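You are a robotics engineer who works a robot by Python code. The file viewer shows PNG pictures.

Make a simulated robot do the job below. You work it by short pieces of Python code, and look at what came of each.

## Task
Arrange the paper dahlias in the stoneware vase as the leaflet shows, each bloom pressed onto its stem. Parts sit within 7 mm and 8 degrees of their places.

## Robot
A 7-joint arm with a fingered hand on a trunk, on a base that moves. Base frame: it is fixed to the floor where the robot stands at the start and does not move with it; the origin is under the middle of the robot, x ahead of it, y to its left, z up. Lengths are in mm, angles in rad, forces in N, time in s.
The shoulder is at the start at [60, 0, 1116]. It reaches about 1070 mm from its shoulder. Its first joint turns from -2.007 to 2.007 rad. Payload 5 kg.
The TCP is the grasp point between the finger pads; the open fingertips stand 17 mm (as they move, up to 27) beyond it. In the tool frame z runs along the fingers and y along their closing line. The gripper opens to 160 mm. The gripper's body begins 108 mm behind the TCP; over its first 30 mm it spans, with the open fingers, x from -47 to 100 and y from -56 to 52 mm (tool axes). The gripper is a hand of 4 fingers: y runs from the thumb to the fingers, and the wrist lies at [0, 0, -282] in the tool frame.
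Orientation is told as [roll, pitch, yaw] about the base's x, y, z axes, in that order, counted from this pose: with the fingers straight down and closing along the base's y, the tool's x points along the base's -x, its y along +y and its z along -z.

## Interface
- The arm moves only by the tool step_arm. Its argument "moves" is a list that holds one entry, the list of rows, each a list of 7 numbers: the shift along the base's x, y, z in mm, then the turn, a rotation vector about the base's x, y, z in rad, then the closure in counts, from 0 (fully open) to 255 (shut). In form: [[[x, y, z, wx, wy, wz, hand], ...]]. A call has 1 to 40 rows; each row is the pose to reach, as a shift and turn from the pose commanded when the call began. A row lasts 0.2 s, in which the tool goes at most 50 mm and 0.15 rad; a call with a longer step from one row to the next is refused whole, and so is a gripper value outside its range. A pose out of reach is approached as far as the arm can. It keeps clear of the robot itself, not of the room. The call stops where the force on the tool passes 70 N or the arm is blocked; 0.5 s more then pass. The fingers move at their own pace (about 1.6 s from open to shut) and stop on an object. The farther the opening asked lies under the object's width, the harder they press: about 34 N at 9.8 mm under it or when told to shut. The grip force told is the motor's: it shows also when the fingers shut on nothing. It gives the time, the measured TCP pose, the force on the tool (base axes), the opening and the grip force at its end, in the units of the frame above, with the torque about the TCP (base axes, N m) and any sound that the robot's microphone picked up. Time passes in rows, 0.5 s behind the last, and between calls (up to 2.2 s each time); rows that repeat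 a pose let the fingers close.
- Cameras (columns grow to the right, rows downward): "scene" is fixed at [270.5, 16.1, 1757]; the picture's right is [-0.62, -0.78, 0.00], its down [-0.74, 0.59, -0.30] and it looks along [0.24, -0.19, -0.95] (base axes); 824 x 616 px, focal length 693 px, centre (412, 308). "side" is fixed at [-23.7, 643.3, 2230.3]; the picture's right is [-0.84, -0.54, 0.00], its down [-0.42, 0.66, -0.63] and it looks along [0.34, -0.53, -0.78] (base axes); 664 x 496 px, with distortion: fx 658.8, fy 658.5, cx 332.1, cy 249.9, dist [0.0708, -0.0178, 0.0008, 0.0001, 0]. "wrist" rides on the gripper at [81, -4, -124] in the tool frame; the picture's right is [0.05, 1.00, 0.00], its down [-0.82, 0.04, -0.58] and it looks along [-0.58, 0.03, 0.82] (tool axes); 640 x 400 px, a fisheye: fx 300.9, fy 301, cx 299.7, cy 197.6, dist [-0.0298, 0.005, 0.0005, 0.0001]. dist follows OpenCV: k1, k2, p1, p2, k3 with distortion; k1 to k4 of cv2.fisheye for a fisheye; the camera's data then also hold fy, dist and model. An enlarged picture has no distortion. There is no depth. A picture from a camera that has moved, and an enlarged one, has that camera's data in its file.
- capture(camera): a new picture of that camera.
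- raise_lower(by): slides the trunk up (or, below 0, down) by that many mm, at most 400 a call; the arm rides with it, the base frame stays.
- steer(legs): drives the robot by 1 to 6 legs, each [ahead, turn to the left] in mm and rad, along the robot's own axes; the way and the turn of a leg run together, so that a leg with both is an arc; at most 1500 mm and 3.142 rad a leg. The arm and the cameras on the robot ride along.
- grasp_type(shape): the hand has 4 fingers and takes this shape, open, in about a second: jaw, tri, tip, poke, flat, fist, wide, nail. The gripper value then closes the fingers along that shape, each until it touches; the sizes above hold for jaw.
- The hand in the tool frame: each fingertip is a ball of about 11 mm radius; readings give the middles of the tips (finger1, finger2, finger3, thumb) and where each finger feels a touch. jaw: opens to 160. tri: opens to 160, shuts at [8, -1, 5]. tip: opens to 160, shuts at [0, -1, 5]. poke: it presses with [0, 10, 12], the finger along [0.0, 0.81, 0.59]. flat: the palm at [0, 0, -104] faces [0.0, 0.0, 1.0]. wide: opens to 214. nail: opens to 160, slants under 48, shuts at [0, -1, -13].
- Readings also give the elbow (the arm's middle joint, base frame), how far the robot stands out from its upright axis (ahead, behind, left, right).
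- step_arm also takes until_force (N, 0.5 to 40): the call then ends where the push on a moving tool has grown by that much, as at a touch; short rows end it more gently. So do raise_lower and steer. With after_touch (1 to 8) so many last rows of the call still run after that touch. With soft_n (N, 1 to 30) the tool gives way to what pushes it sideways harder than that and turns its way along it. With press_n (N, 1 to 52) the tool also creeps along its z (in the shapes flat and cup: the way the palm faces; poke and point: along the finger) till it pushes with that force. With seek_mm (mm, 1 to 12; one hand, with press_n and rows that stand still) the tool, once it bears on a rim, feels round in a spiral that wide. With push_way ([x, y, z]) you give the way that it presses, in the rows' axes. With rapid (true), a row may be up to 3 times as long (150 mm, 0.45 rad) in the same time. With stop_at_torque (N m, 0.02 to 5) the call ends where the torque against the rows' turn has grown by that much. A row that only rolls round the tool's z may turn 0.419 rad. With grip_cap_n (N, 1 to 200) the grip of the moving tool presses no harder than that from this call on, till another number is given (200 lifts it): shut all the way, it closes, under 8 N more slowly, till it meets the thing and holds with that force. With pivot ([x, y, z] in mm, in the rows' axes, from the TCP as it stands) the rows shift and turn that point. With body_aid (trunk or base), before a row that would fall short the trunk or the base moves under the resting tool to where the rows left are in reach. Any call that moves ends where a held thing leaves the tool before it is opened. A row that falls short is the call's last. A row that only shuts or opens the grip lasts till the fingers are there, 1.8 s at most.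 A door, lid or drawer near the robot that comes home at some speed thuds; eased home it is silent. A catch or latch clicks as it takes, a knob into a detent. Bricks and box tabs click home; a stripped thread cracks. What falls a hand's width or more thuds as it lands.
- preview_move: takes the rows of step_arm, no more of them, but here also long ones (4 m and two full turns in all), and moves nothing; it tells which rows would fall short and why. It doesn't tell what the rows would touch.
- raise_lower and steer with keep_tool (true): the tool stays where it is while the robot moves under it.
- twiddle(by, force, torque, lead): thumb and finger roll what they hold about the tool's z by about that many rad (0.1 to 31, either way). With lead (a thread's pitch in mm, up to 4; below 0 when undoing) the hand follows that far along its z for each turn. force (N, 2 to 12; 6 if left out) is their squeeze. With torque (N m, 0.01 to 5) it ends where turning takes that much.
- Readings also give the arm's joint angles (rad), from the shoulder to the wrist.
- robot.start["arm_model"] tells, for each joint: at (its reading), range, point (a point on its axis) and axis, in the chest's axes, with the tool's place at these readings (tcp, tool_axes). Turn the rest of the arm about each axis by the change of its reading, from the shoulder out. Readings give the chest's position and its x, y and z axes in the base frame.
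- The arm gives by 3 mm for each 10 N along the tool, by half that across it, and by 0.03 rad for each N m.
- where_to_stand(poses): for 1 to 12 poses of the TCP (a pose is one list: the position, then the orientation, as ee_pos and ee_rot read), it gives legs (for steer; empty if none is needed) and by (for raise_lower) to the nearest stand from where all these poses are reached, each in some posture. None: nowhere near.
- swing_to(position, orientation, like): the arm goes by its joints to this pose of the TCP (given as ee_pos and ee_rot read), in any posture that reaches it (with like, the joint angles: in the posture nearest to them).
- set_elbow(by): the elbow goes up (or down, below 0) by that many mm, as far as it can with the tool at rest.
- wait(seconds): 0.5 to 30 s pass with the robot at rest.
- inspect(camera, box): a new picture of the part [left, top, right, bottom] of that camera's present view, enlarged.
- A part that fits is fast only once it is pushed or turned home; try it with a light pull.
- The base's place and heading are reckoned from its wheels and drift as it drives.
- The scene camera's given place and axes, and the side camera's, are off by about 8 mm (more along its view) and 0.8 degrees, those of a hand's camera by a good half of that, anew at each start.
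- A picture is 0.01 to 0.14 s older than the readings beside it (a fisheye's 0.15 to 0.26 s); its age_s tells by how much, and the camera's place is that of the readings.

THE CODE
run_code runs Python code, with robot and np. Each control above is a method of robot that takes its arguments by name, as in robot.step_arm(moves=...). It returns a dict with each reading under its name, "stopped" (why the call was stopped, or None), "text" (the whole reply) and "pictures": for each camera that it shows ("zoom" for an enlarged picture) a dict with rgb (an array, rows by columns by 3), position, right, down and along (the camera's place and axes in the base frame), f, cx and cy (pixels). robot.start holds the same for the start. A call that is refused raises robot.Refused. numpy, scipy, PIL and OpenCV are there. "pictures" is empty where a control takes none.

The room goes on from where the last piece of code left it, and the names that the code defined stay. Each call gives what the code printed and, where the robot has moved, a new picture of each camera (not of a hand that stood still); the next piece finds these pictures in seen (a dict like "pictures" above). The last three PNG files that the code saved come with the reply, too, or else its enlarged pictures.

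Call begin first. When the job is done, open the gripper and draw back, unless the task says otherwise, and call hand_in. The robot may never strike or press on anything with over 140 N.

Request:
begin()

```text
The code runs in /workdir/runs/start0.
time_s: 0.0
ee_pos: [316.7, -335.4, 1065.1]
ee_rot: [0.0, 0.001, 0.001]
force: [0.0, 0.1, 0.8]
torque: [-0.01, -0.02, 0.0]
finger_gap: 159.8
grasp_force: 0.0
shape: jaw
fingertips: [[29.5, 89.3, 7.4], [1.0, 90.4, 7.4], [-30.6, 90.5, 7.9], [0.1, -91.8, 4.2]]
joint angles: [1.393, 0.054, 0.49, 2.023, -0.38, 1.262, -2.81]
elbow: [87.8, -50.6, 1500.1]
trunk travel left (down, up): [-725.0, 265.0]
robot x, y, heading: [-2.0, -1.2, 0.005]
stands out: [379.0, 302.0, 345.0, 443.0]
chest position: [-0.2, -0.1, 1115.9]
chest axes: [[1.0, 0.0, 0.0], [0.0, 1.0, 0.0], [0.0, 0.0, 1.0]]
at 0 s; pictures: scene, wrist, side
```

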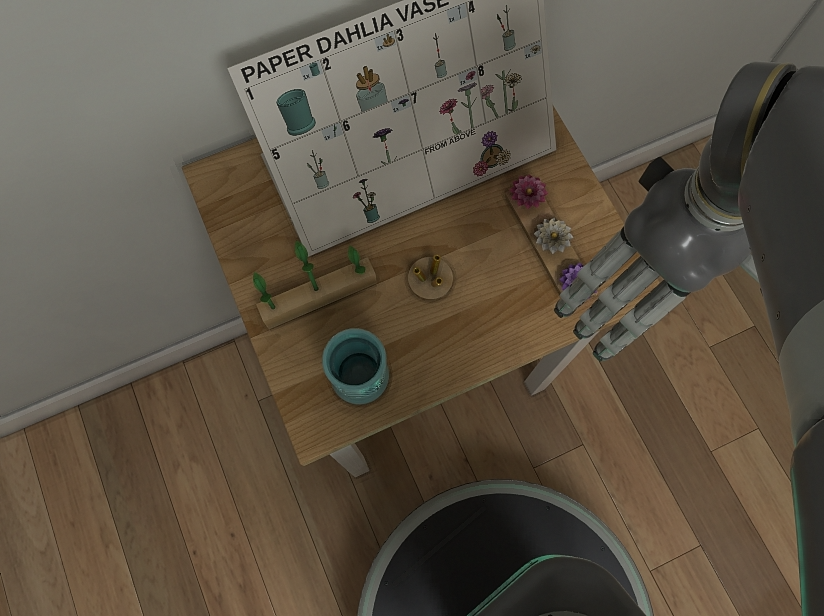

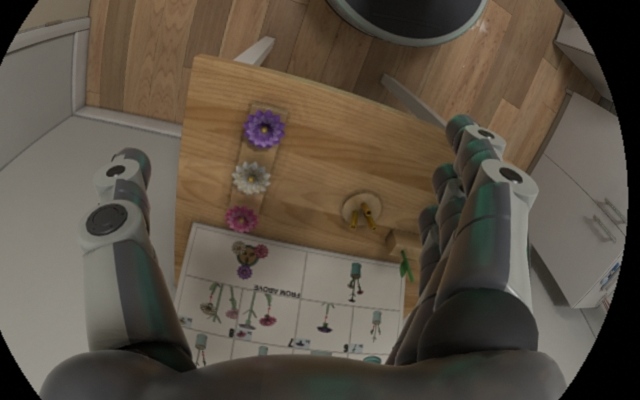

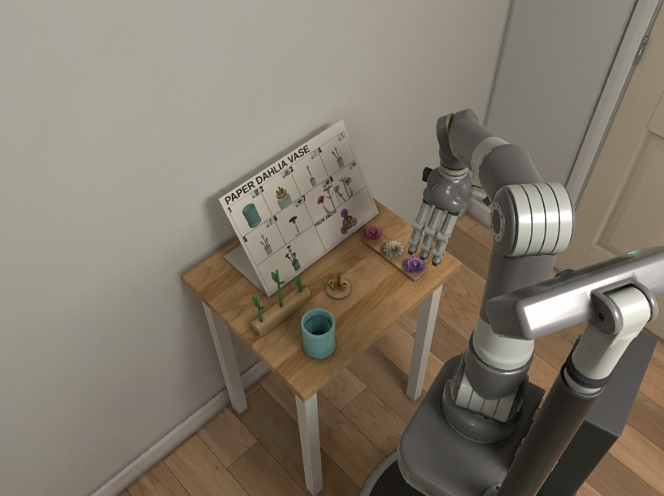

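```python
from PIL import Image
import os
def save(pic,name,scale=1):
    im=Image.fromarray(np.asarray(pic['rgb']).astype('uint8'))
    if scale!=1: im=im.resize((int(im.width*scale),int(im.height*scale)),Image.LANCZOS)
    im.save(name)
print(robot.start.keys())
print(robot.start['arm_model'])
for k,v in robot.start['pictures'].items(): print(k,{a:b for a,b in v.items() if a!='rgb'})
for i,b in enumerate([[230,0,570,255],[235,40,395,160],[385,0,555,125]]):
    r=robot.inspect(camera='scene',box=b)
    p=r['pictures']['zoom']; print(p['rgb'].shape,{a:b for a,b in p.items() if a!='rgb'})
    save(p,f'z{i}.png')
```

```text
dict_keys(['stopped', 'text', 'time_s', 'ee_pos', 'ee_rot', 'force', 'torque', 'finger_gap', 'grasp_force', 'shape', 'fingertips', 'joint angles', 'elbow', 'trunk travel left (down, up)', 'robot x, y, heading', 'stands out', 'chest position', 'chest axes', 'pictures', 'arm_model'])
{'at': [1.39295, 0.05445, 0.48974, 2.02231, -0.37961, 1.26117, -2.81068], 'range': [[-1.95477, 1.95477], [-0.31416, 2.70526], [-2.56563, 2.56563], [0.03491, 2.56563], [-2.86234, 2.86234], [-2.86234, 2.86234], [-3.00197, 3.00197]], 'point': [[60.0, 0.0, -99.9], [60.0, 0.0, 0.1], [61.1, -6.2, 116.0], [88.2, -51.6, 384.5], [168.7, -152.9, 359.0], [316.4, -335.2, 231.0], [316.4, -335.3, 161.0]], 'axis': [[0.0, 0.0, -1.0], [0.9842, 0.1769, 0.0], [0.0096, -0.0535, 0.9985], [0.7855, 0.6184, 0.0256], [0.5527, -0.6822, -0.4788], [0.8187, 0.2814, -0.5005], [-0.0004, -0.0001, -1.0]], 'slides': [False, False, False, False, False, False, False], 'tcp': [316.3, -335.3, -50.8], 'tool_axes': [[-1.0, -0.0001, 0.0004], [-0.0001, 1.0, -0.0001], [-0.0004, -0.0001, -1.0]]}
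scene {'position': array([ 270.5,   16.1, 1757. ]), 'right': array([-0.6232, -0.7821,  0.    ]), 'down': array([-0.7449,  0.5935, -0.3046]), 'along': array([ 0.2382, -0.1898, -0.9525]), 'f': 692.7, 'cx': 412.0, 'cy': 308.0, 'age_s': 0.028}
wrist {'position': array([ 234.5, -339.8, 1190.3]), 'right': array([-5.280e-02,  9.986e-01, -9.000e-04]), 'down': array([0.8159, 0.0437, 0.5764]), 'along': array([ 0.5757,  0.0297, -0.8171]), 'f': 300.9, 'cx': 299.7, 'cy': 197.6, 'fy': 301.0, 'dist': array([-0.0298,  0.005 ,  0.0005,  0.0001]), 'model': 'fisheye', 'age_s': 0.233}
side {'position': array([ -23.7,  643.3, 2230.3]), 'right': array([-0.8427, -0.5384,  0.    ]), 'down': array([-0.4197,  0.6569, -0.6264]), 'along': array([ 0.3372, -0.5278, -0.7795]), 'f': 658.8, 'cx': 332.1, 'cy': 249.9, 'fy': 658.5, 'dist': array([ 0.0708, -0.0178,  0.0008,  0.0001,  0.    ]), 'model': 'radial', 'age_s': 0.041}
(616, 824, 3) {'position': array([ 270.5,   16.1, 1757. ]), 'right': array([-0.6232, -0.7821,  0.    ]), 'down': array([-0.7449,  0.5935, -0.3046]), 'along': array([ 0.2382, -0.1898, -0.9525]), 'f': 1673.3, 'cx': 441.0, 'cy': 744.0, 'age_s': 0.028}
(616, 824, 3) {'position': array([ 270.5,   16.1, 1757. ]), 'right': array([-0.6232, -0.7821,  0.    ]), 'down': array([-0.7449,  0.5935, -0.3046]), 'along': array([ 0.2382, -0.1898, -0.9525]), 'f': 3555.7, 'cx': 909.9, 'cy': 1375.7, 'age_s': 0.028}
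(616, 824, 3) {'position': array([ 270.5,   16.1, 1757. ]), 'right': array([-0.6232, -0.7821,  0.    ]), 'down': array([-0.7449,  0.5935, -0.3046]), 'along': array([ 0.2382, -0.1898, -0.9525]), 'f': 3357.4, 'cx': 130.9, 'cy': 1492.9, 'age_s': 0.028}
at 0 s; pictures: z0.png, z1.png, z2.png
```

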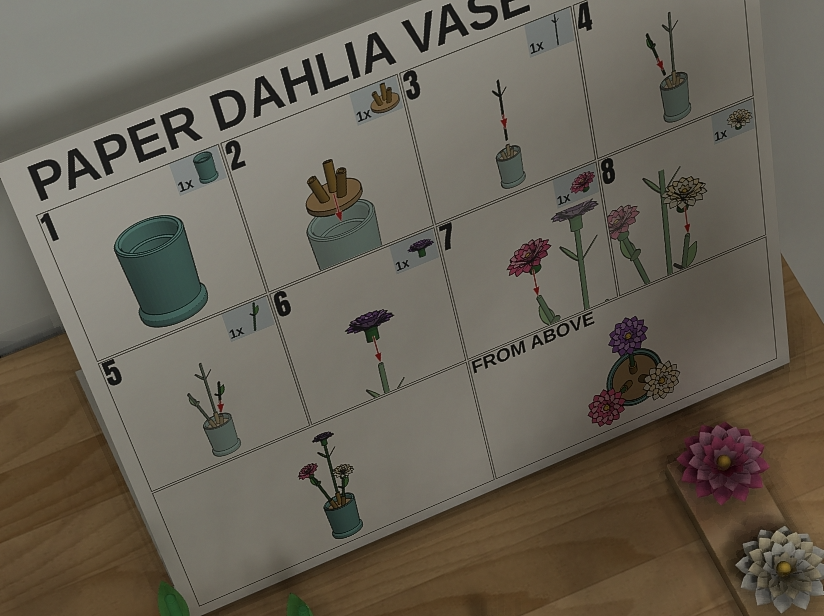

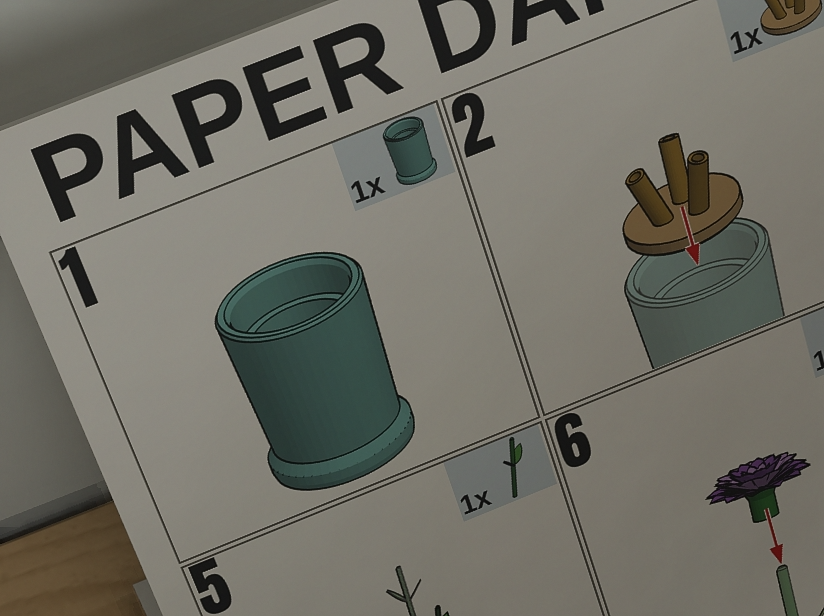

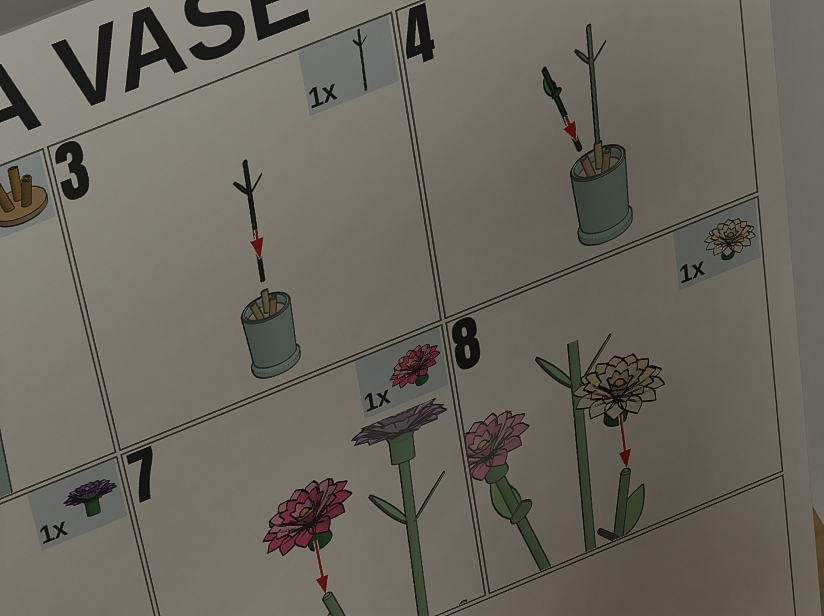

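```python
Z={}
for i,b in enumerate([[440,115,540,190],[310,160,430,230],[420,35,560,140]]):
    r=robot.inspect(camera='scene',box=b)
    p=r['pictures']['zoom']; Z[i]=p
    save(p,f'z{i}.png')
```

```text
at 0 s; pictures: z0.png, z1.png, z2.png
```

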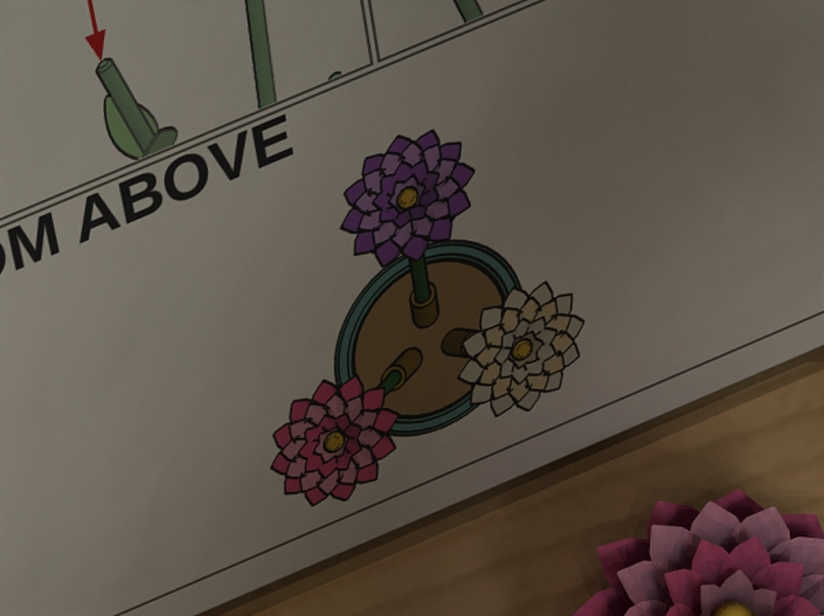

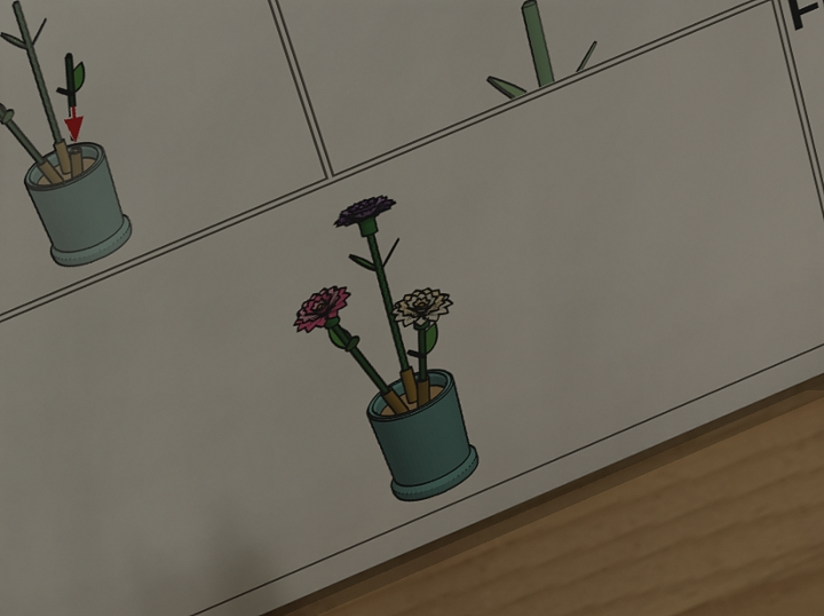

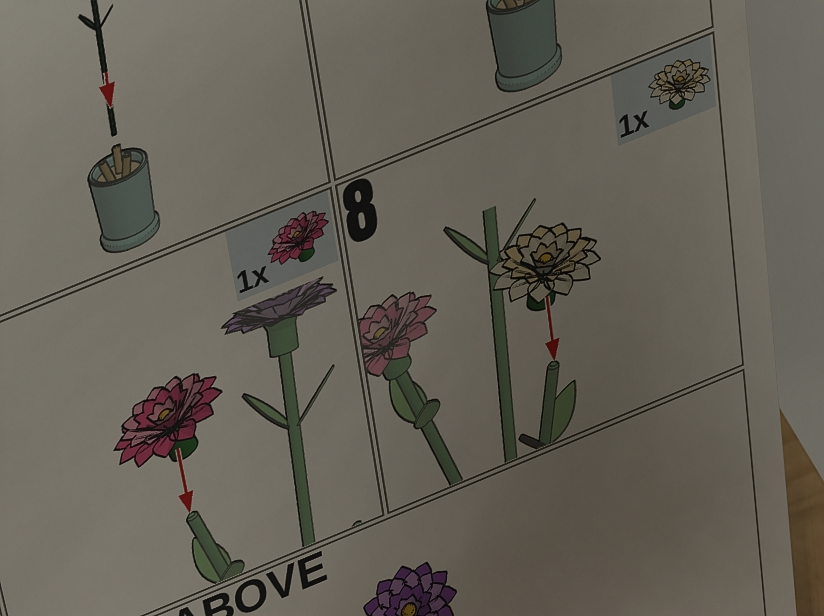

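```python
S={}
for i,b in enumerate([[240,225,390,337],[380,235,480,310],[490,165,630,300]]):
    r=robot.inspect(camera='scene',box=b)
    p=r['pictures']['zoom']; S[i]=p
    save(p,f'z{i}.png')
```

```text
at 0 s; pictures: z0.png, z1.png, z2.png
```

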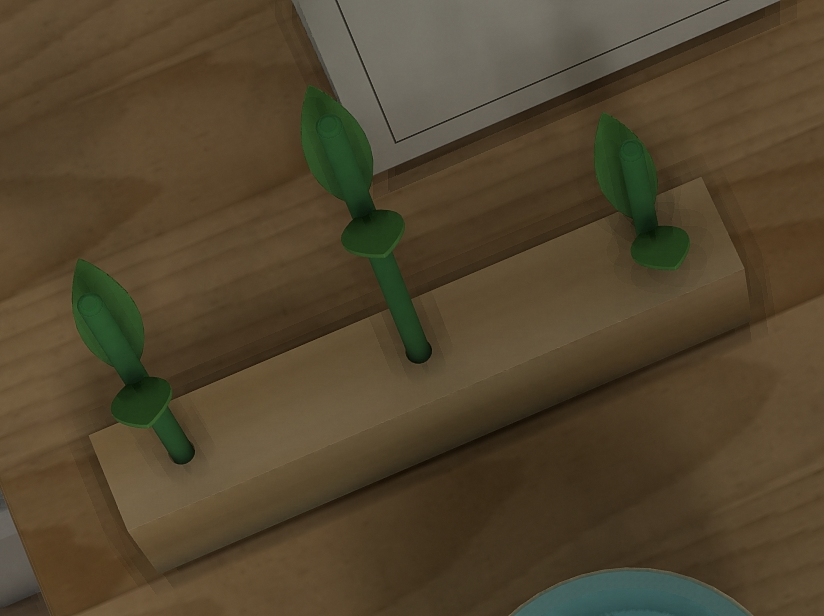

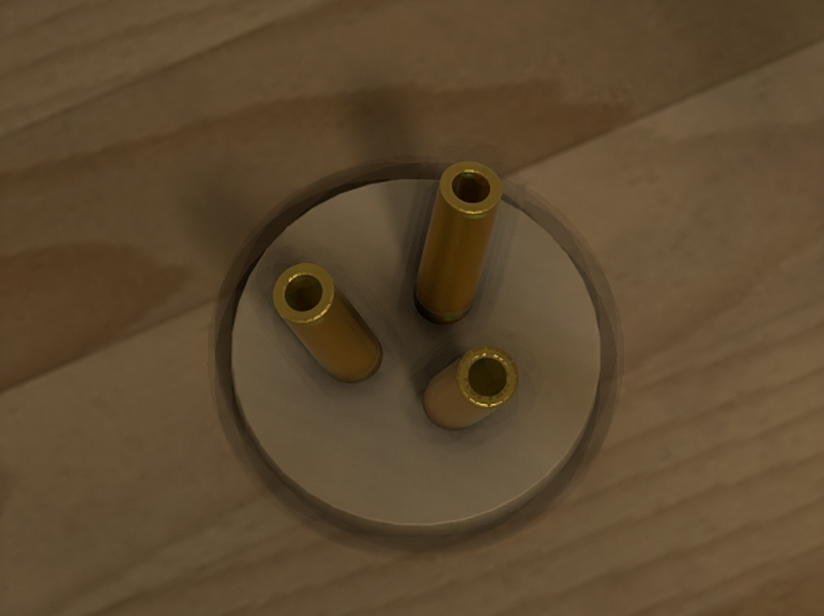

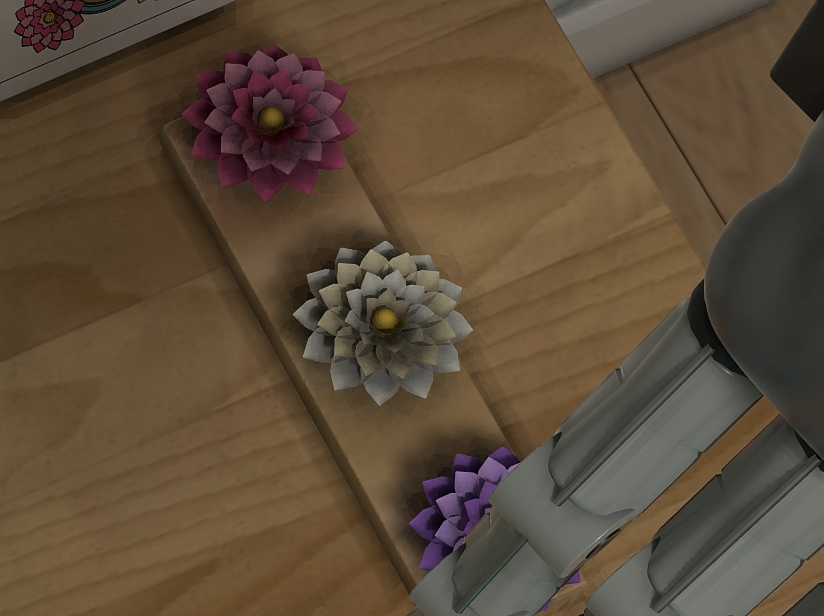

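```python
D={}
for i,b in enumerate([[235,260,335,340],[295,260,395,365],[350,215,440,285]]):
    r=robot.inspect(camera='side',box=b)
    p=r['pictures']['zoom']; D[i]=p
    save(p,f'z{i}.png')
```

```text
at 0 s; pictures: z0.png, z1.png, z2.png
```

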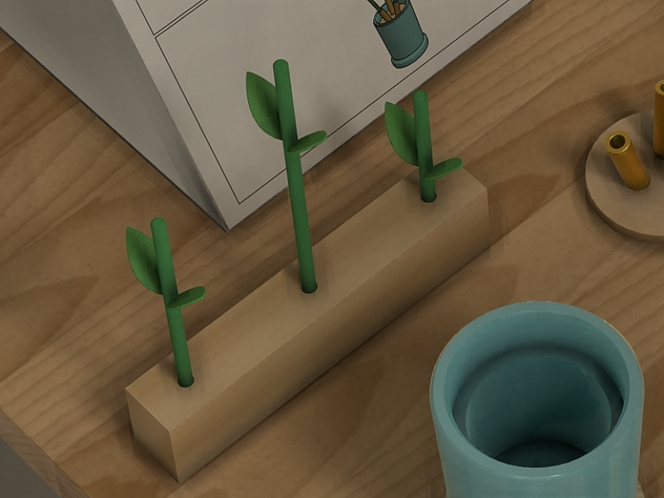

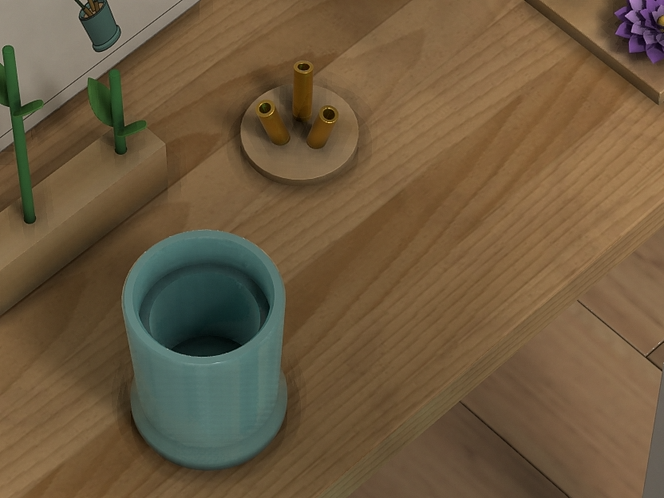

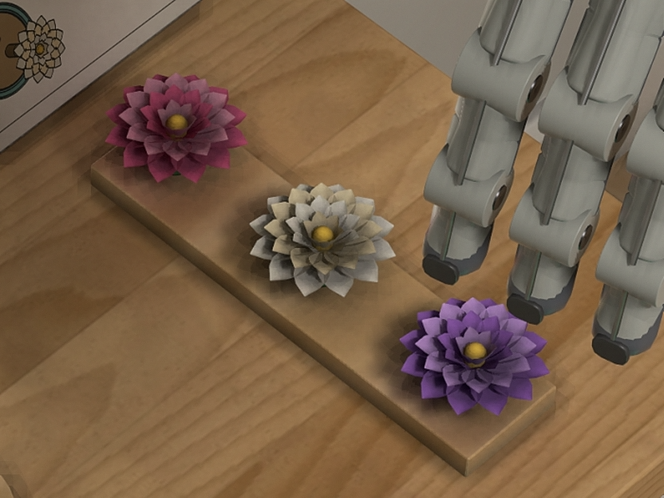

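```python
import cv2
from scipy.spatial.transform import Rotation as Rot
np.set_printoptions(precision=2,suppress=True,linewidth=160)
def ray(p,u,v):
    f=p['f']; fy=p.get('fy',f)
    m=p.get('model')
    if m=='fisheye':
        K=np.array([[f,0,p['cx']],[0,fy,p['cy']],[0,0,1.]])
        xd=(u-p['cx'])/f; yd=(v-p['cy'])/fy; rd=np.hypot(xd,yd); th=rd; k=p['dist']
        for _ in range(30): th=rd/(1+k[0]*th**2+k[1]*th**4+k[2]*th**6+k[3]*th**8)
        s=np.sin(th)/max(rd,1e-9); d=np.array([xd*s,yd*s,np.cos(th)])
    elif m=='radial':
        K=np.array([[f,0,p['cx']],[0,fy,p['cy']],[0,0,1.]])
        x,y=cv2.undistortPoints(np.array([[[u,v]]],float),K,np.array(p['dist'],float))[0,0]; d=np.array([x,y,1])
    else: d=np.array([(u-p['cx'])/f,(v-p['cy'])/fy,1])
    w=d[0]*np.array(p['right'])+d[1]*np.array(p['down'])+d[2]*np.array(p['along'])
    return np.array(p['position'],float),w/np.linalg.norm(w)
def proj(p,X):
    X=np.atleast_2d(X).astype(float)-p['position']
    c=np.stack([X@p['right'],X@p['down'],X@p['along']],1)
    f=p['f']; fy=p.get('fy',f); m=p.get('model')
    if m=='fisheye':
        r=np.hypot(c[:,0],c[:,1]); th=np.arctan2(r,c[:,2]); k=p['dist']
        td=th*(1+k[0]*th**2+k[1]*th**4+k[2]*th**6+k[3]*th**8); x=c[:,0]/r*td; y=c[:,1]/r*td
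    else:
        x=c[:,0]/c[:,2]; y=c[:,1]/c[:,2]
        if m=='radial':
            k1,k2,p1,p2,k3=p['dist']; r2=x*x+y*y; g=1+k1*r2+k2*r2**2+k3*r2**3
            x,y=x*g+2*p1*x*y+p2*(r2+2*x*x), y*g+p1*(r2+2*y*y)+2*p2*x*y
    return np.stack([f*x+p['cx'],fy*y+p['cy']],1)
def tri(rays):
    A=np.zeros((3,3));b=np.zeros(3)
    for o,d in rays:
        M=np.eye(3)-np.outer(d,d);A+=M;b+=M@o
    X=np.linalg.solve(A,b)
    return X,[round(float(np.linalg.norm(np.cross(X-o,d))),1) for o,d in rays]
def onz(r,z):
    o,d=r; return o+d*(z-o[2])/d[2]
pts={'tubeL':((S[1],471,187),(D[1],303,66)),'tubeM':((S[1],303,293),(D[1],266,107)),'tubeS':((S[1],487,377),(D[1],330,114)),
'stemM_top':((S[0],90,303),(D[0],158,222)),'stemL_top':((S[0],328,126),(D[0],281,64)),'stemS_top':((S[0],631,150),(D[0],421,95)),
'stemM_b':((S[0],182,453),(D[0],186,381)),'stemL_b':((S[0],419,351),(D[0],309,287)),
'pink':((S[2],271,118),(D[2],177,123)),'white':((S[2],385,318),(D[2],323,235)),
'block_c':((S[0],160,571),(D[0],179,483))}
for k,v in pts.items(): print(k,*tri([ray(*a) for a in v]))
P=robot.start['pictures']
print('table corner',tri([ray(P['scene'],301,464),ray(P['side'],303,395)]))
print('table corner',tri([ray(P['scene'],181,165),ray(P['side'],181,274)]))
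print('vase',tri([ray(P['scene'],355,358),ray(P['side'],318.3,322.5)]))
print('white',tri([ray(S[2],385,318),ray(P['wrist'],251,178)]),tri([ray(D[2],323,235),ray(P['wrist'],251,178)]))
print('purple',tri([ray(D[2],476,351),ray(P['wrist'],264,129)]))
print('leaflet',tri([ray(P['scene'],229,67),ray(P['side'],219,199)]),tri([ray(P['scene'],307,256),ray(P['side'],268,297)]),tri([ray(P['scene'],556,151),ray(P['side'],378,213)]))
import time
```

```text
tubeL [ 532.26 -246.8   826.7 ] [7.8, 7.8]
tubeM [ 534.14 -210.81  828.59] [8.2, 8.2]
tubeS [ 502.94 -227.24  825.44] [8.3, 8.3]
stemM_top [617.73 -17.6  939.55] [7.1, 7.1]
stemL_top [601.25 -80.29 981.45] [6.9, 6.9]
stemS_top [ 585.43 -144.62  899.76] [7.6, 7.6]
stemM_b [617.11 -17.65 827.84] [7.9, 7.9]
stemL_b [601.82 -81.59 827.43] [7.9, 7.9]
pink [ 532.02 -425.89  818.93] [8.2, 8.2]
white [ 457.37 -411.25  811.9 ] [8.1, 8.1]
block_c [609.39   4.13 786.23] [8.3, 8.3]
table corner (array([425.52,  79.67, 790.89]), [6.3, 6.3])
table corner (array([903.98, -38.35, 800.8 ]), [9.3, 9.3])
vase (array([473.6 , -59.73, 885.08]), [7.9, 7.9])
white (array([ 460.34, -398.98,  828.61]), [1.7, 1.7]) (array([ 443.01, -392.64,  845.99]), [4.8, 4.8])
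purple (array([ 370.22, -375.4 ,  844.22]), [6.3, 6.3])
leaflet (array([ 806.13, -137.91, 1061.24]), [6.7, 6.7]) (array([ 664.36, -104.7 ,  792.71]), [8.6, 8.6]) (array([ 565.93, -516.42,  794.3 ]), [7.1, 7.1])
at 0 s; pictures: none, as the robot has not moved
```

```python
R0=np.diag([-1.,1,-1])
def rot2R(e): return Rot.from_euler('xyz',e).as_matrix()@R0
def R2rot(R): return Rot.from_matrix(R@R0).as_euler('xyz')
ST={'r':robot.start,'hand':0}
def upd(r):
    if 'ee_pos' in r: ST['r']=r
    return r
def cur(): return np.array(ST['r']['ee_pos'],float),rot2R(ST['r']['ee_rot'])
def brief(r):
    print('t',r.get('time_s'),'pos',r.get('ee_pos'),'rot',r.get('ee_rot'),'F',r.get('force'),'T',r.get('torque'),'gap',r.get('finger_gap'),'gf',r.get('grasp_force'),'stop',r.get('stopped'))
    for k in r:
        if any(s in k for s in('sound','touch','heard','feel')): print('   ',k,r[k])
def mkrows(dp,dw,hand,v=30,w=0.1,hold=1):
    n=int(max(1,np.ceil(np.linalg.norm(dp)/v),np.ceil(np.linalg.norm(dw)/w)))
    rows=[[*(np.array(dp)*(i/n)),*(np.array(dw)*(i/n)),hand] for i in range(1,n+1)]
    rows+= [rows[-1]]*hold
    return [[float(x) for x in r] for r in rows]
def rel(dp,dw=(0,0,0),hand=None,v=30,w=0.1,hold=1,show=True,**kw):
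    if hand is None: hand=ST['hand']
    rows=mkrows(np.array(dp,float),np.array(dw,float),hand,v,w,hold)
    r=upd(robot.step_arm(moves=[rows],**kw)); ST['hand']=hand
    if show: brief(r)
    return r
def delta(p,R):
    p0,Rc=cur()
    return np.array(p,float)-p0,(Rot.from_matrix(R@Rc.T).as_rotvec() if R is not None else np.zeros(3))
def goto(p,R=None,**kw):
    dp,dw=delta(p,R); return rel(dp,dw,**kw)
def prev(p,R=None):
    dp,dw=delta(p,R); r=robot.preview_move(moves=[mkrows(dp,dw,ST['hand'],40,0.14,0)]); print(r['text']); return r
prev([500,-230,1000],R0)
r=goto([480,-260,1000],R0)
print(r['text'])
```

```text
every row is in reach
fingertips at the last pose, as now bent (base frame): [[470.0, -140.0, 993.0], [500.0, -140.0, 993.0], [530.0, -140.0, 993.0], [500.0, -322.0, 996.0]]
t 2.0 pos [479.8, -259.7, 999.8] rot [0.0, 0.003, 0.001] F [0.0, -0.4, 1.1] T [-0.04, 0.0, -0.03] gap 159.8 gf 0.1 stop None
time_s: 2.0
ee_pos: [479.8, -259.7, 999.8]
ee_rot: [0.0, 0.003, 0.001]
force: [0.0, -0.4, 1.1]
torque: [-0.04, 0.0, -0.03]
finger_gap: 159.8
grasp_force: 0.1
shape: jaw
fingertips: [[30.2, 90.0, 5.7], [-0.4, 90.5, 6.1], [-29.3, 90.0, 6.2], [0.1, -91.8, 4.2]]
joint angles: [1.037, 0.337, 0.572, 1.89, -0.532, 1.147, -2.25]
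elbow: [161.8, -126.6, 1469.3]
joints allow a turn about the tool's z of: [5.585, -1.047]
trunk travel left (down, up): [-725.0, 265.0]
robot x, y, heading: [-2.0, -1.2, 0.005]
stands out: [546.0, 302.0, 345.0, 367.0]
chest position: [-0.4, -0.1, 1115.9]
chest axes: [[1.0, 0.0, 0.0002], [0.0, 1.0, 0.0], [-0.0002, 0.0, 1.0]]
at 2 s; pictures: scene, wrist, side
```

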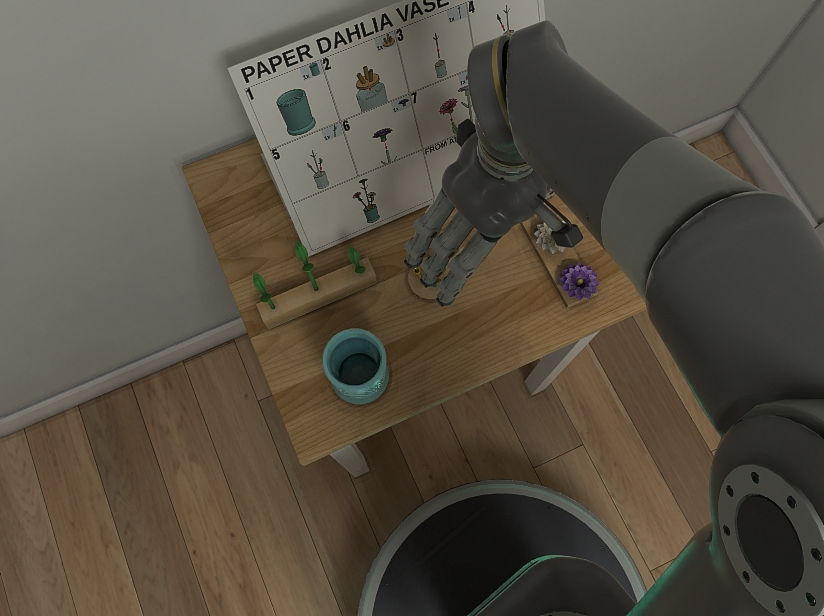

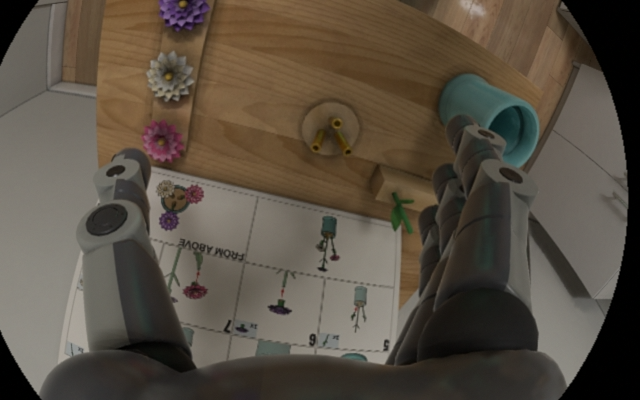

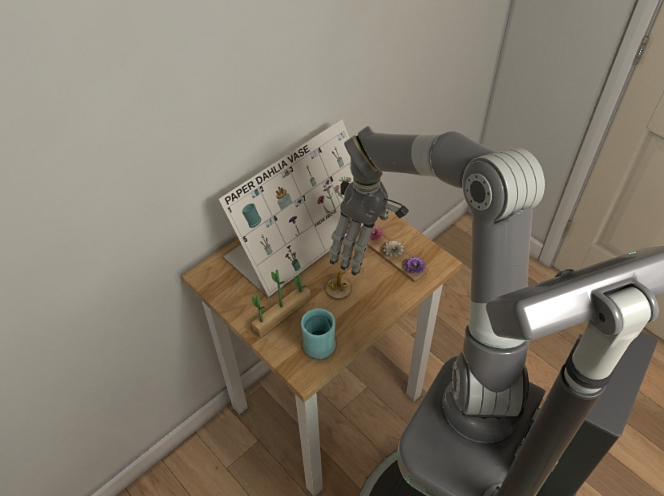

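```python
DIM={'wrist':(640,400),'scene':(824,616),'side':(664,496)}
def zoom(cam,box):
    p=robot.inspect(camera=cam,box=[int(round(b)) for b in box])['pictures']['zoom']
    p=dict(p); p['cam']=cam; p['tcp']=cur(); return p
def capt(cam):
    p=dict(robot.capture(camera=cam)['pictures'][cam]); p['cam']=cam; p['tcp']=cur(); return p
def look(X,cam='wrist',w=110,base=None):
    base=base or capt(cam); u,v=proj(base,X)[0]; W,H=DIM[cam]; h=w*H/W
    l=np.clip(u-w/2,0,W-w); t=np.clip(v-h/2,0,H-h)
    return zoom(cam,[l,t,l+w,t+h])
b=capt('wrist'); print({a:c for a,c in b.items() if a!='rgb'})
a1=zoom('wrist',[277,95,387,165]); print({a:c for a,c in a1.items() if a!='rgb'},a1['rgb'].shape)
a2=zoom('wrist',[120,160,240,240]); a3=zoom('wrist',[270,205,390,285])
save(a1,'z0.png',1.5);save(a2,'z1.png',1.5);save(a3,'z2.png',1.5)
```

```text
{'position': array([ 398.5, -262.6, 1124.7]), 'right': array([-0.05,  1.  ,  0.  ]), 'down': array([0.82, 0.04, 0.57]), 'along': array([ 0.57,  0.03, -0.82]), 'f': 300.9, 'cx': 299.7, 'cy': 197.6, 'fy': 301.0, 'dist': array([-0.03,  0.01,  0.  ,  0.  ]), 'model': 'fisheye', 'age_s': 0.233, 'cam': 'wrist', 'tcp': (array([ 479.8, -259.7,  999.8]), array([[-1., -0., -0.],
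       [-0.,  1., -0.],
       [ 0., -0., -1.]]))}
{'position': array([ 398.5, -262.6, 1124.7]), 'right': array([-0.05,  1.  ,  0.  ]), 'down': array([0.82, 0.04, 0.57]), 'along': array([ 0.57,  0.03, -0.82]), 'f': 1631.5, 'cx': 128.8, 'cy': 709.1, 'age_s': 0.233, 'cam': 'wrist', 'tcp': (array([ 479.8, -259.7,  999.8]), array([[-1., -0., -0.],
       [-0.,  1., -0.],
       [ 0., -0., -1.]]))} (640, 640, 3)
at 2 s; pictures: z0.png, z1.png, z2.png
```

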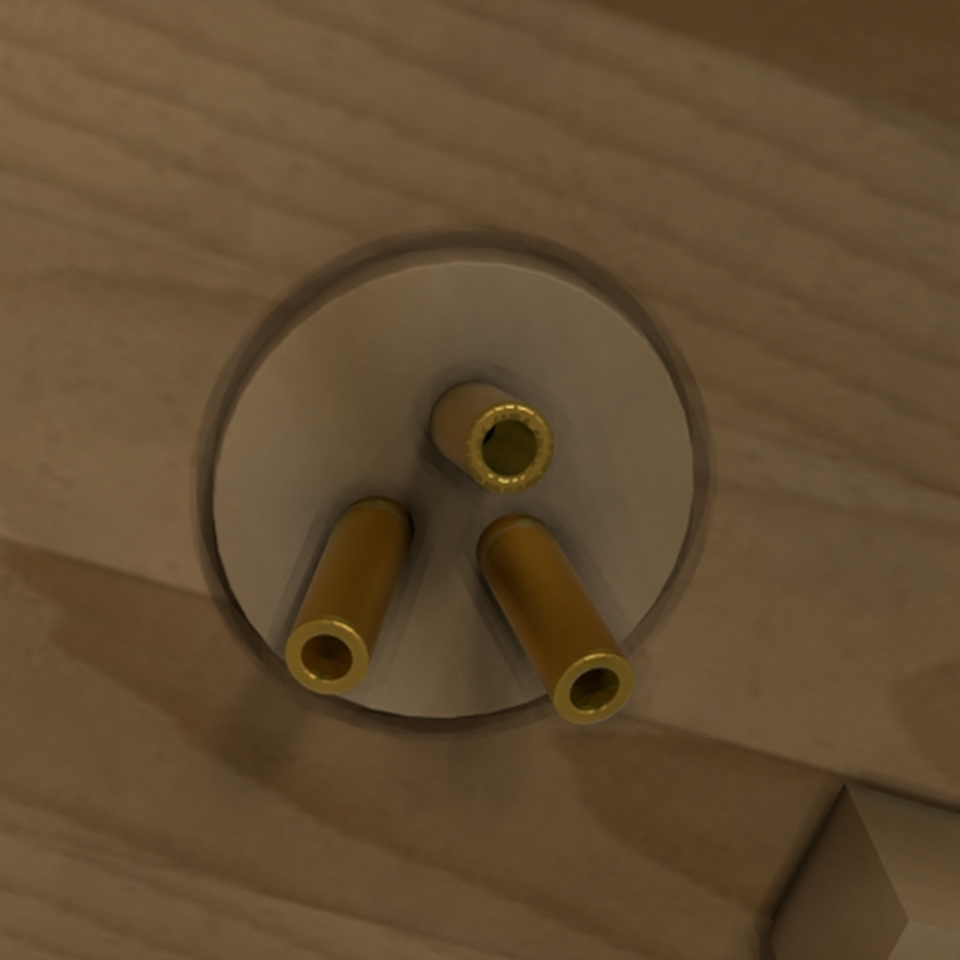

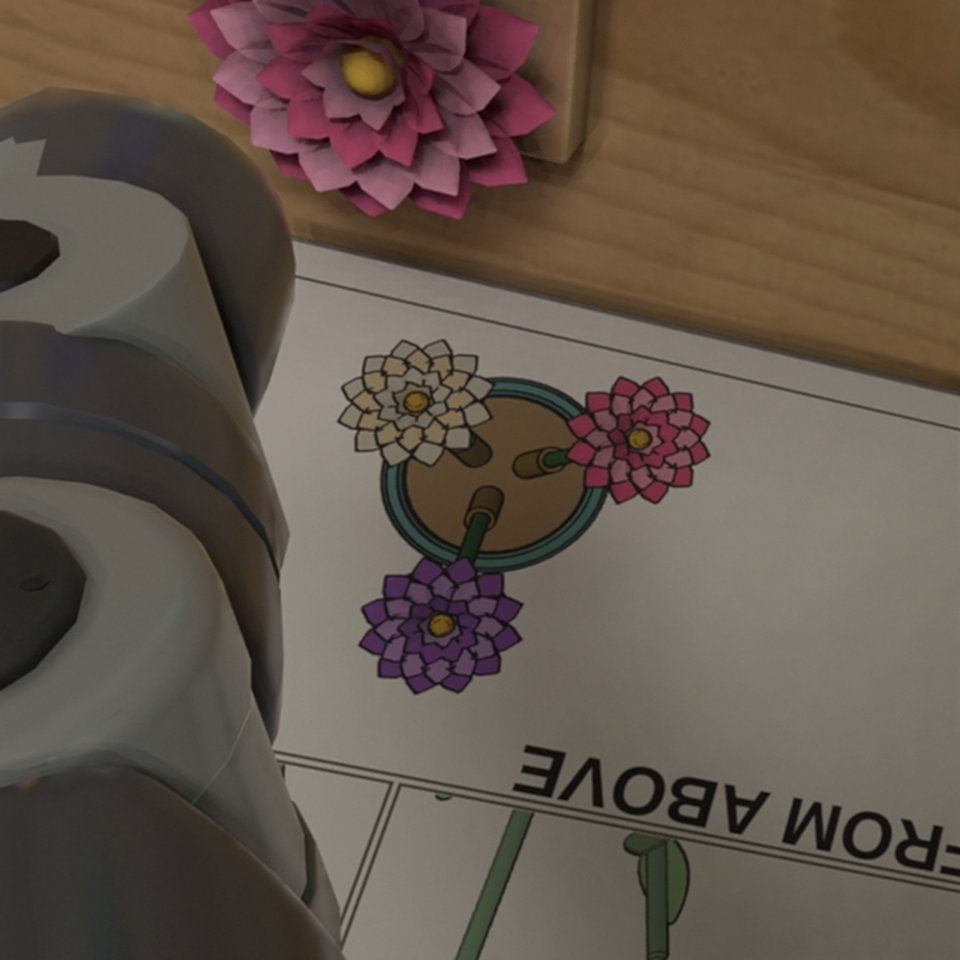

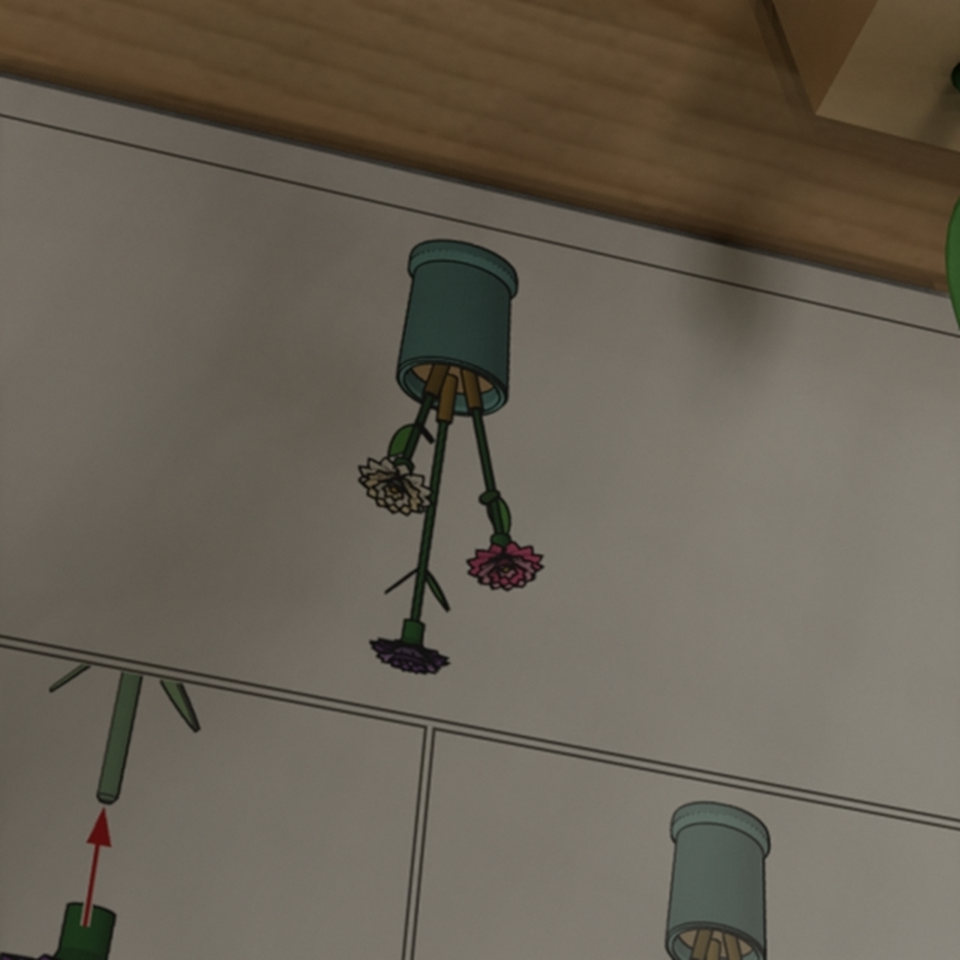

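```python
VIEWS=[]
def tiles(cam):
    T=[]
    if cam=='wrist':
        for l in (40,170,300,430):
            for t in (0,115,230):
                T.append(zoom(cam,[l,t,l+140,t+125]))
    return T
def addview():
    v={'base':capt('wrist'),'tiles':tiles('wrist'),'tcp':cur(),'q':ST['r']['joint angles']}; VIEWS.append(v); return v
t0=time.time()
addview(); print(time.time()-t0,[ (round(t['f']),t['rgb'].shape) for t in VIEWS[0]['tiles']])
poses=[([440,-380,970],[0,0,0]),([450,-310,960],[0,0,0.7]),([470,-260,980],[0,-0.45,0]),([450,-300,990],[0.4,0,0]),([460,-220,1000],[-0.4,0,0])]
for p,e in poses:
    dp,dw=delta(p,rot2R(e)); pv=robot.preview_move(moves=[mkrows(dp,dw,0,30,0.1,0)])
    if 'every row is in reach' not in pv['text']: print(pv['text']); continue
    r=goto(p,rot2R(e),hold=3)
    if r['stopped']: break
    addview()
print(time.time()-t0)
```

```text
18.51997685432434 [(536, (640, 640, 3)), (760, (640, 640, 3)), (629, (640, 640, 3)), (1046, (640, 640, 3)), (1249, (640, 640, 3)), (1144, (640, 640, 3)), (1022, (640, 640, 3)), (1225, (640, 640, 3)), (1120, (640, 640, 3)), (341, (640, 640, 3)), (708, (640, 640, 3)), (580, (640, 640, 3))]
t 3.7 pos [437.7, -381.2, 968.0] rot [0.002, 0.001, 0.001] F [-0.1, 0.9, -0.4] T [0.02, 0.01, -0.01] gap 159.8 gf 0.0 stop None
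t 5.8 pos [451.7, -307.2, 961.7] rot [-0.002, -0.004, 0.699] F [-0.1, 0.4, 0.0] T [-0.01, -0.02, 0.02] gap 159.8 gf 0.0 stop None
t 8.4 pos [471.8, -261.2, 979.3] rot [-0.003, -0.447, 0.001] F [-0.2, -0.4, -0.2] T [0.0, 0.01, 0.0] gap 159.8 gf 0.2 stop None
t 10.4 pos [449.0, -301.4, 990.9] rot [0.403, -0.008, -0.007] F [-0.2, -0.5, -0.1] T [-0.05, -0.04, -0.03] gap 159.8 gf 0.1 stop None
t 12.9 pos [460.2, -219.3, 1000.7] rot [-0.403, 0.007, 0.0] F [-0.2, -0.6, -0.3] T [-0.02, -0.02, 0.0] gap 159.8 gf 0.1 stop None
128.47314953804016
at 13 s; pictures: scene, wrist, side, 106_zoom.png, 107_zoom.png, 108_zoom.png
```

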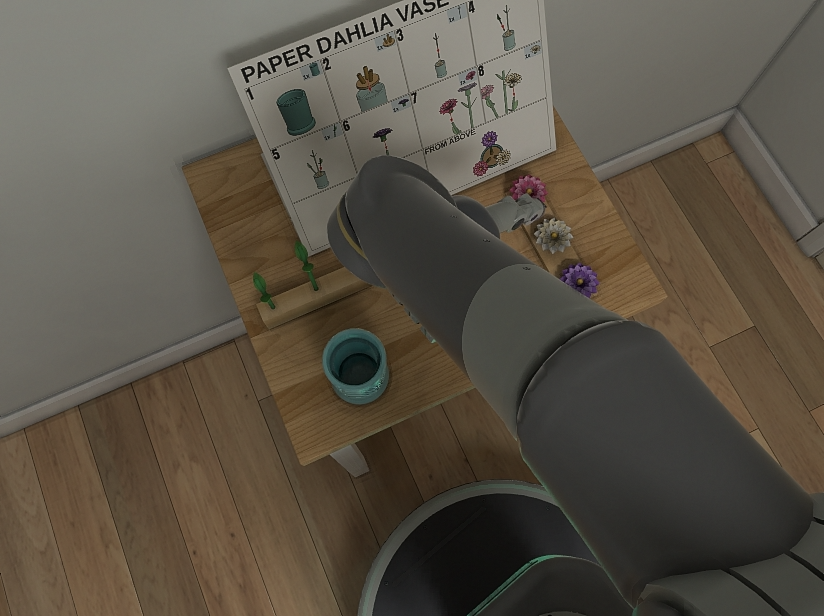

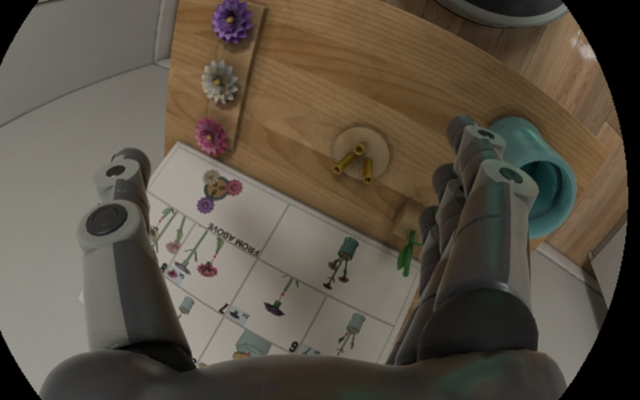

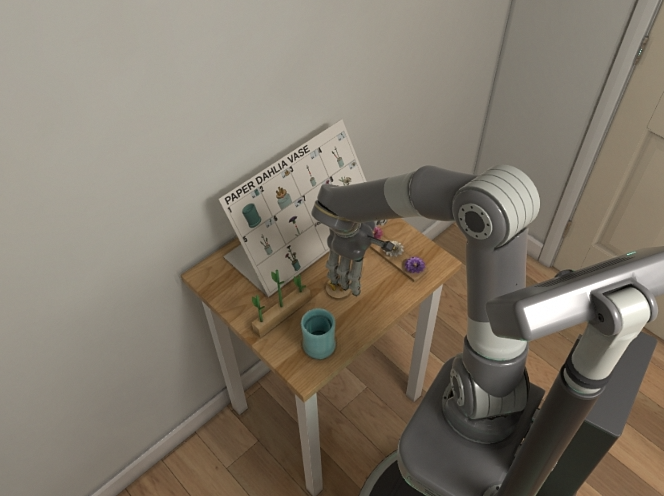

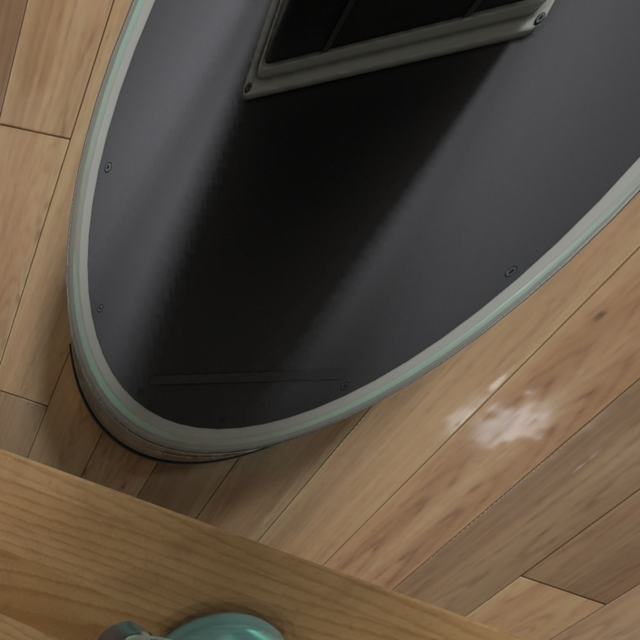

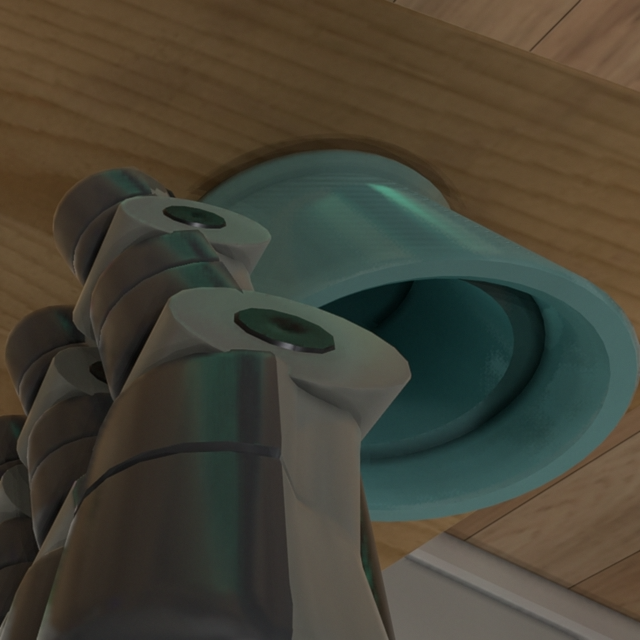

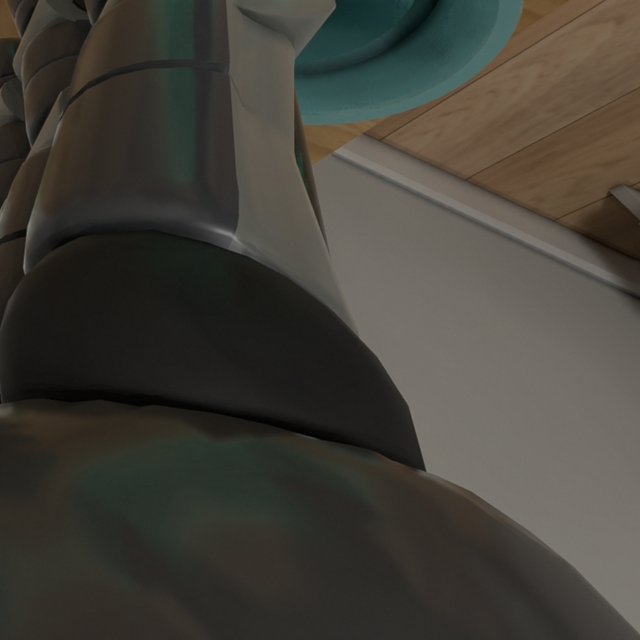

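```python
def tiles(cam):
    T=[]
    for l in (130,240,350):
        for t in (0,115,230):
            T.append(zoom(cam,[l,t,l+120,t+120]))
    return T
poses=[([470,-260,1000],[0,0,-0.8]),([470,-330,990],[0,0,-1.55]),([470,-150,1030],[0,0,-0.7]),([470,-60,1030],[0,0,0]),([490,-80,1040],[0,0,0.6])]
for p,e in poses:
    dp,dw=delta(p,rot2R(e)); pv=robot.preview_move(moves=[mkrows(dp,dw,0,30,0.1,0)])
    if 'every row is in reach' not in pv['text']: print(pv['text']); continue
    r=goto(p,rot2R(e),hold=3)
    if r['stopped']: break
    addview()
for v in VIEWS:
    b=v['base']; p,R=v['tcp']; Rc=np.stack([b['right'],b['down'],b['along']],1)
    print(R.T@(b['position']-p), Rot.from_matrix(R.T@Rc).as_rotvec()*1000)
save(VIEWS[-2]['base'],'z0.png')
```

```text
t 15.4 pos [469.5, -261.1, 999.3] rot [0.002, 0.003, -0.804] F [-0.3, 0.5, 0.0] T [0.0, 0.0, -0.03] gap 159.8 gf 0.1 stop None
t 17.7 pos [471.0, -330.8, 990.2] rot [-0.003, -0.007, -1.55] F [0.8, -0.7, -0.7] T [0.0, 0.03, 0.05] gap 159.8 gf 0.0 stop None
t 20.4 pos [467.7, -149.1, 1029.3] rot [0.001, 0.0, -0.698] F [-0.1, 0.4, 0.8] T [-0.01, -0.02, 0.02] gap 159.8 gf 0.1 stop None
t 22.5 pos [472.2, -58.9, 1031.8] rot [-0.002, 0.005, -0.004] F [-0.4, 0.0, 0.0] T [-0.05, 0.04, 0.03] gap 159.8 gf 0.1 stop None
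t 24.6 pos [488.7, -80.6, 1037.7] rot [0.006, -0.002, 0.598] F [-0.2, 1.3, 0.5] T [0.01, 0.02, -0.01] gap 159.8 gf 0.1 stop None
[  81.68   -2.82 -124.66] [-491.13 -466.75 1469.83]
[  82.63   -3.76 -126.63] [-491.52 -468.85 1466.71]
[  82.63   -4.97 -125.62] [-490.21 -466.   1468.5 ]
[  82.35   -4.75 -126.18] [-493.23 -464.51 1467.21]
[  81.54   -2.95 -124.59] [-490.98 -466.48 1467.14]
[  82.32   -4.42 -125.12] [-488.61 -464.   1468.61]
[  81.69   -4.3  -125.76] [-487.61 -469.46 1467.5 ]
[  81.94   -4.85 -124.16] [-491.41 -465.51 1467.85]
[  81.34   -3.89 -127.  ] [-492.93 -465.24 1467.39]
[  83.51   -3.18 -124.08] [-491.17 -466.46 1466.69]
[  80.2    -3.84 -126.89] [-489.37 -464.63 1464.77]
at 25 s; pictures: scene, wrist, side, z0.png
```

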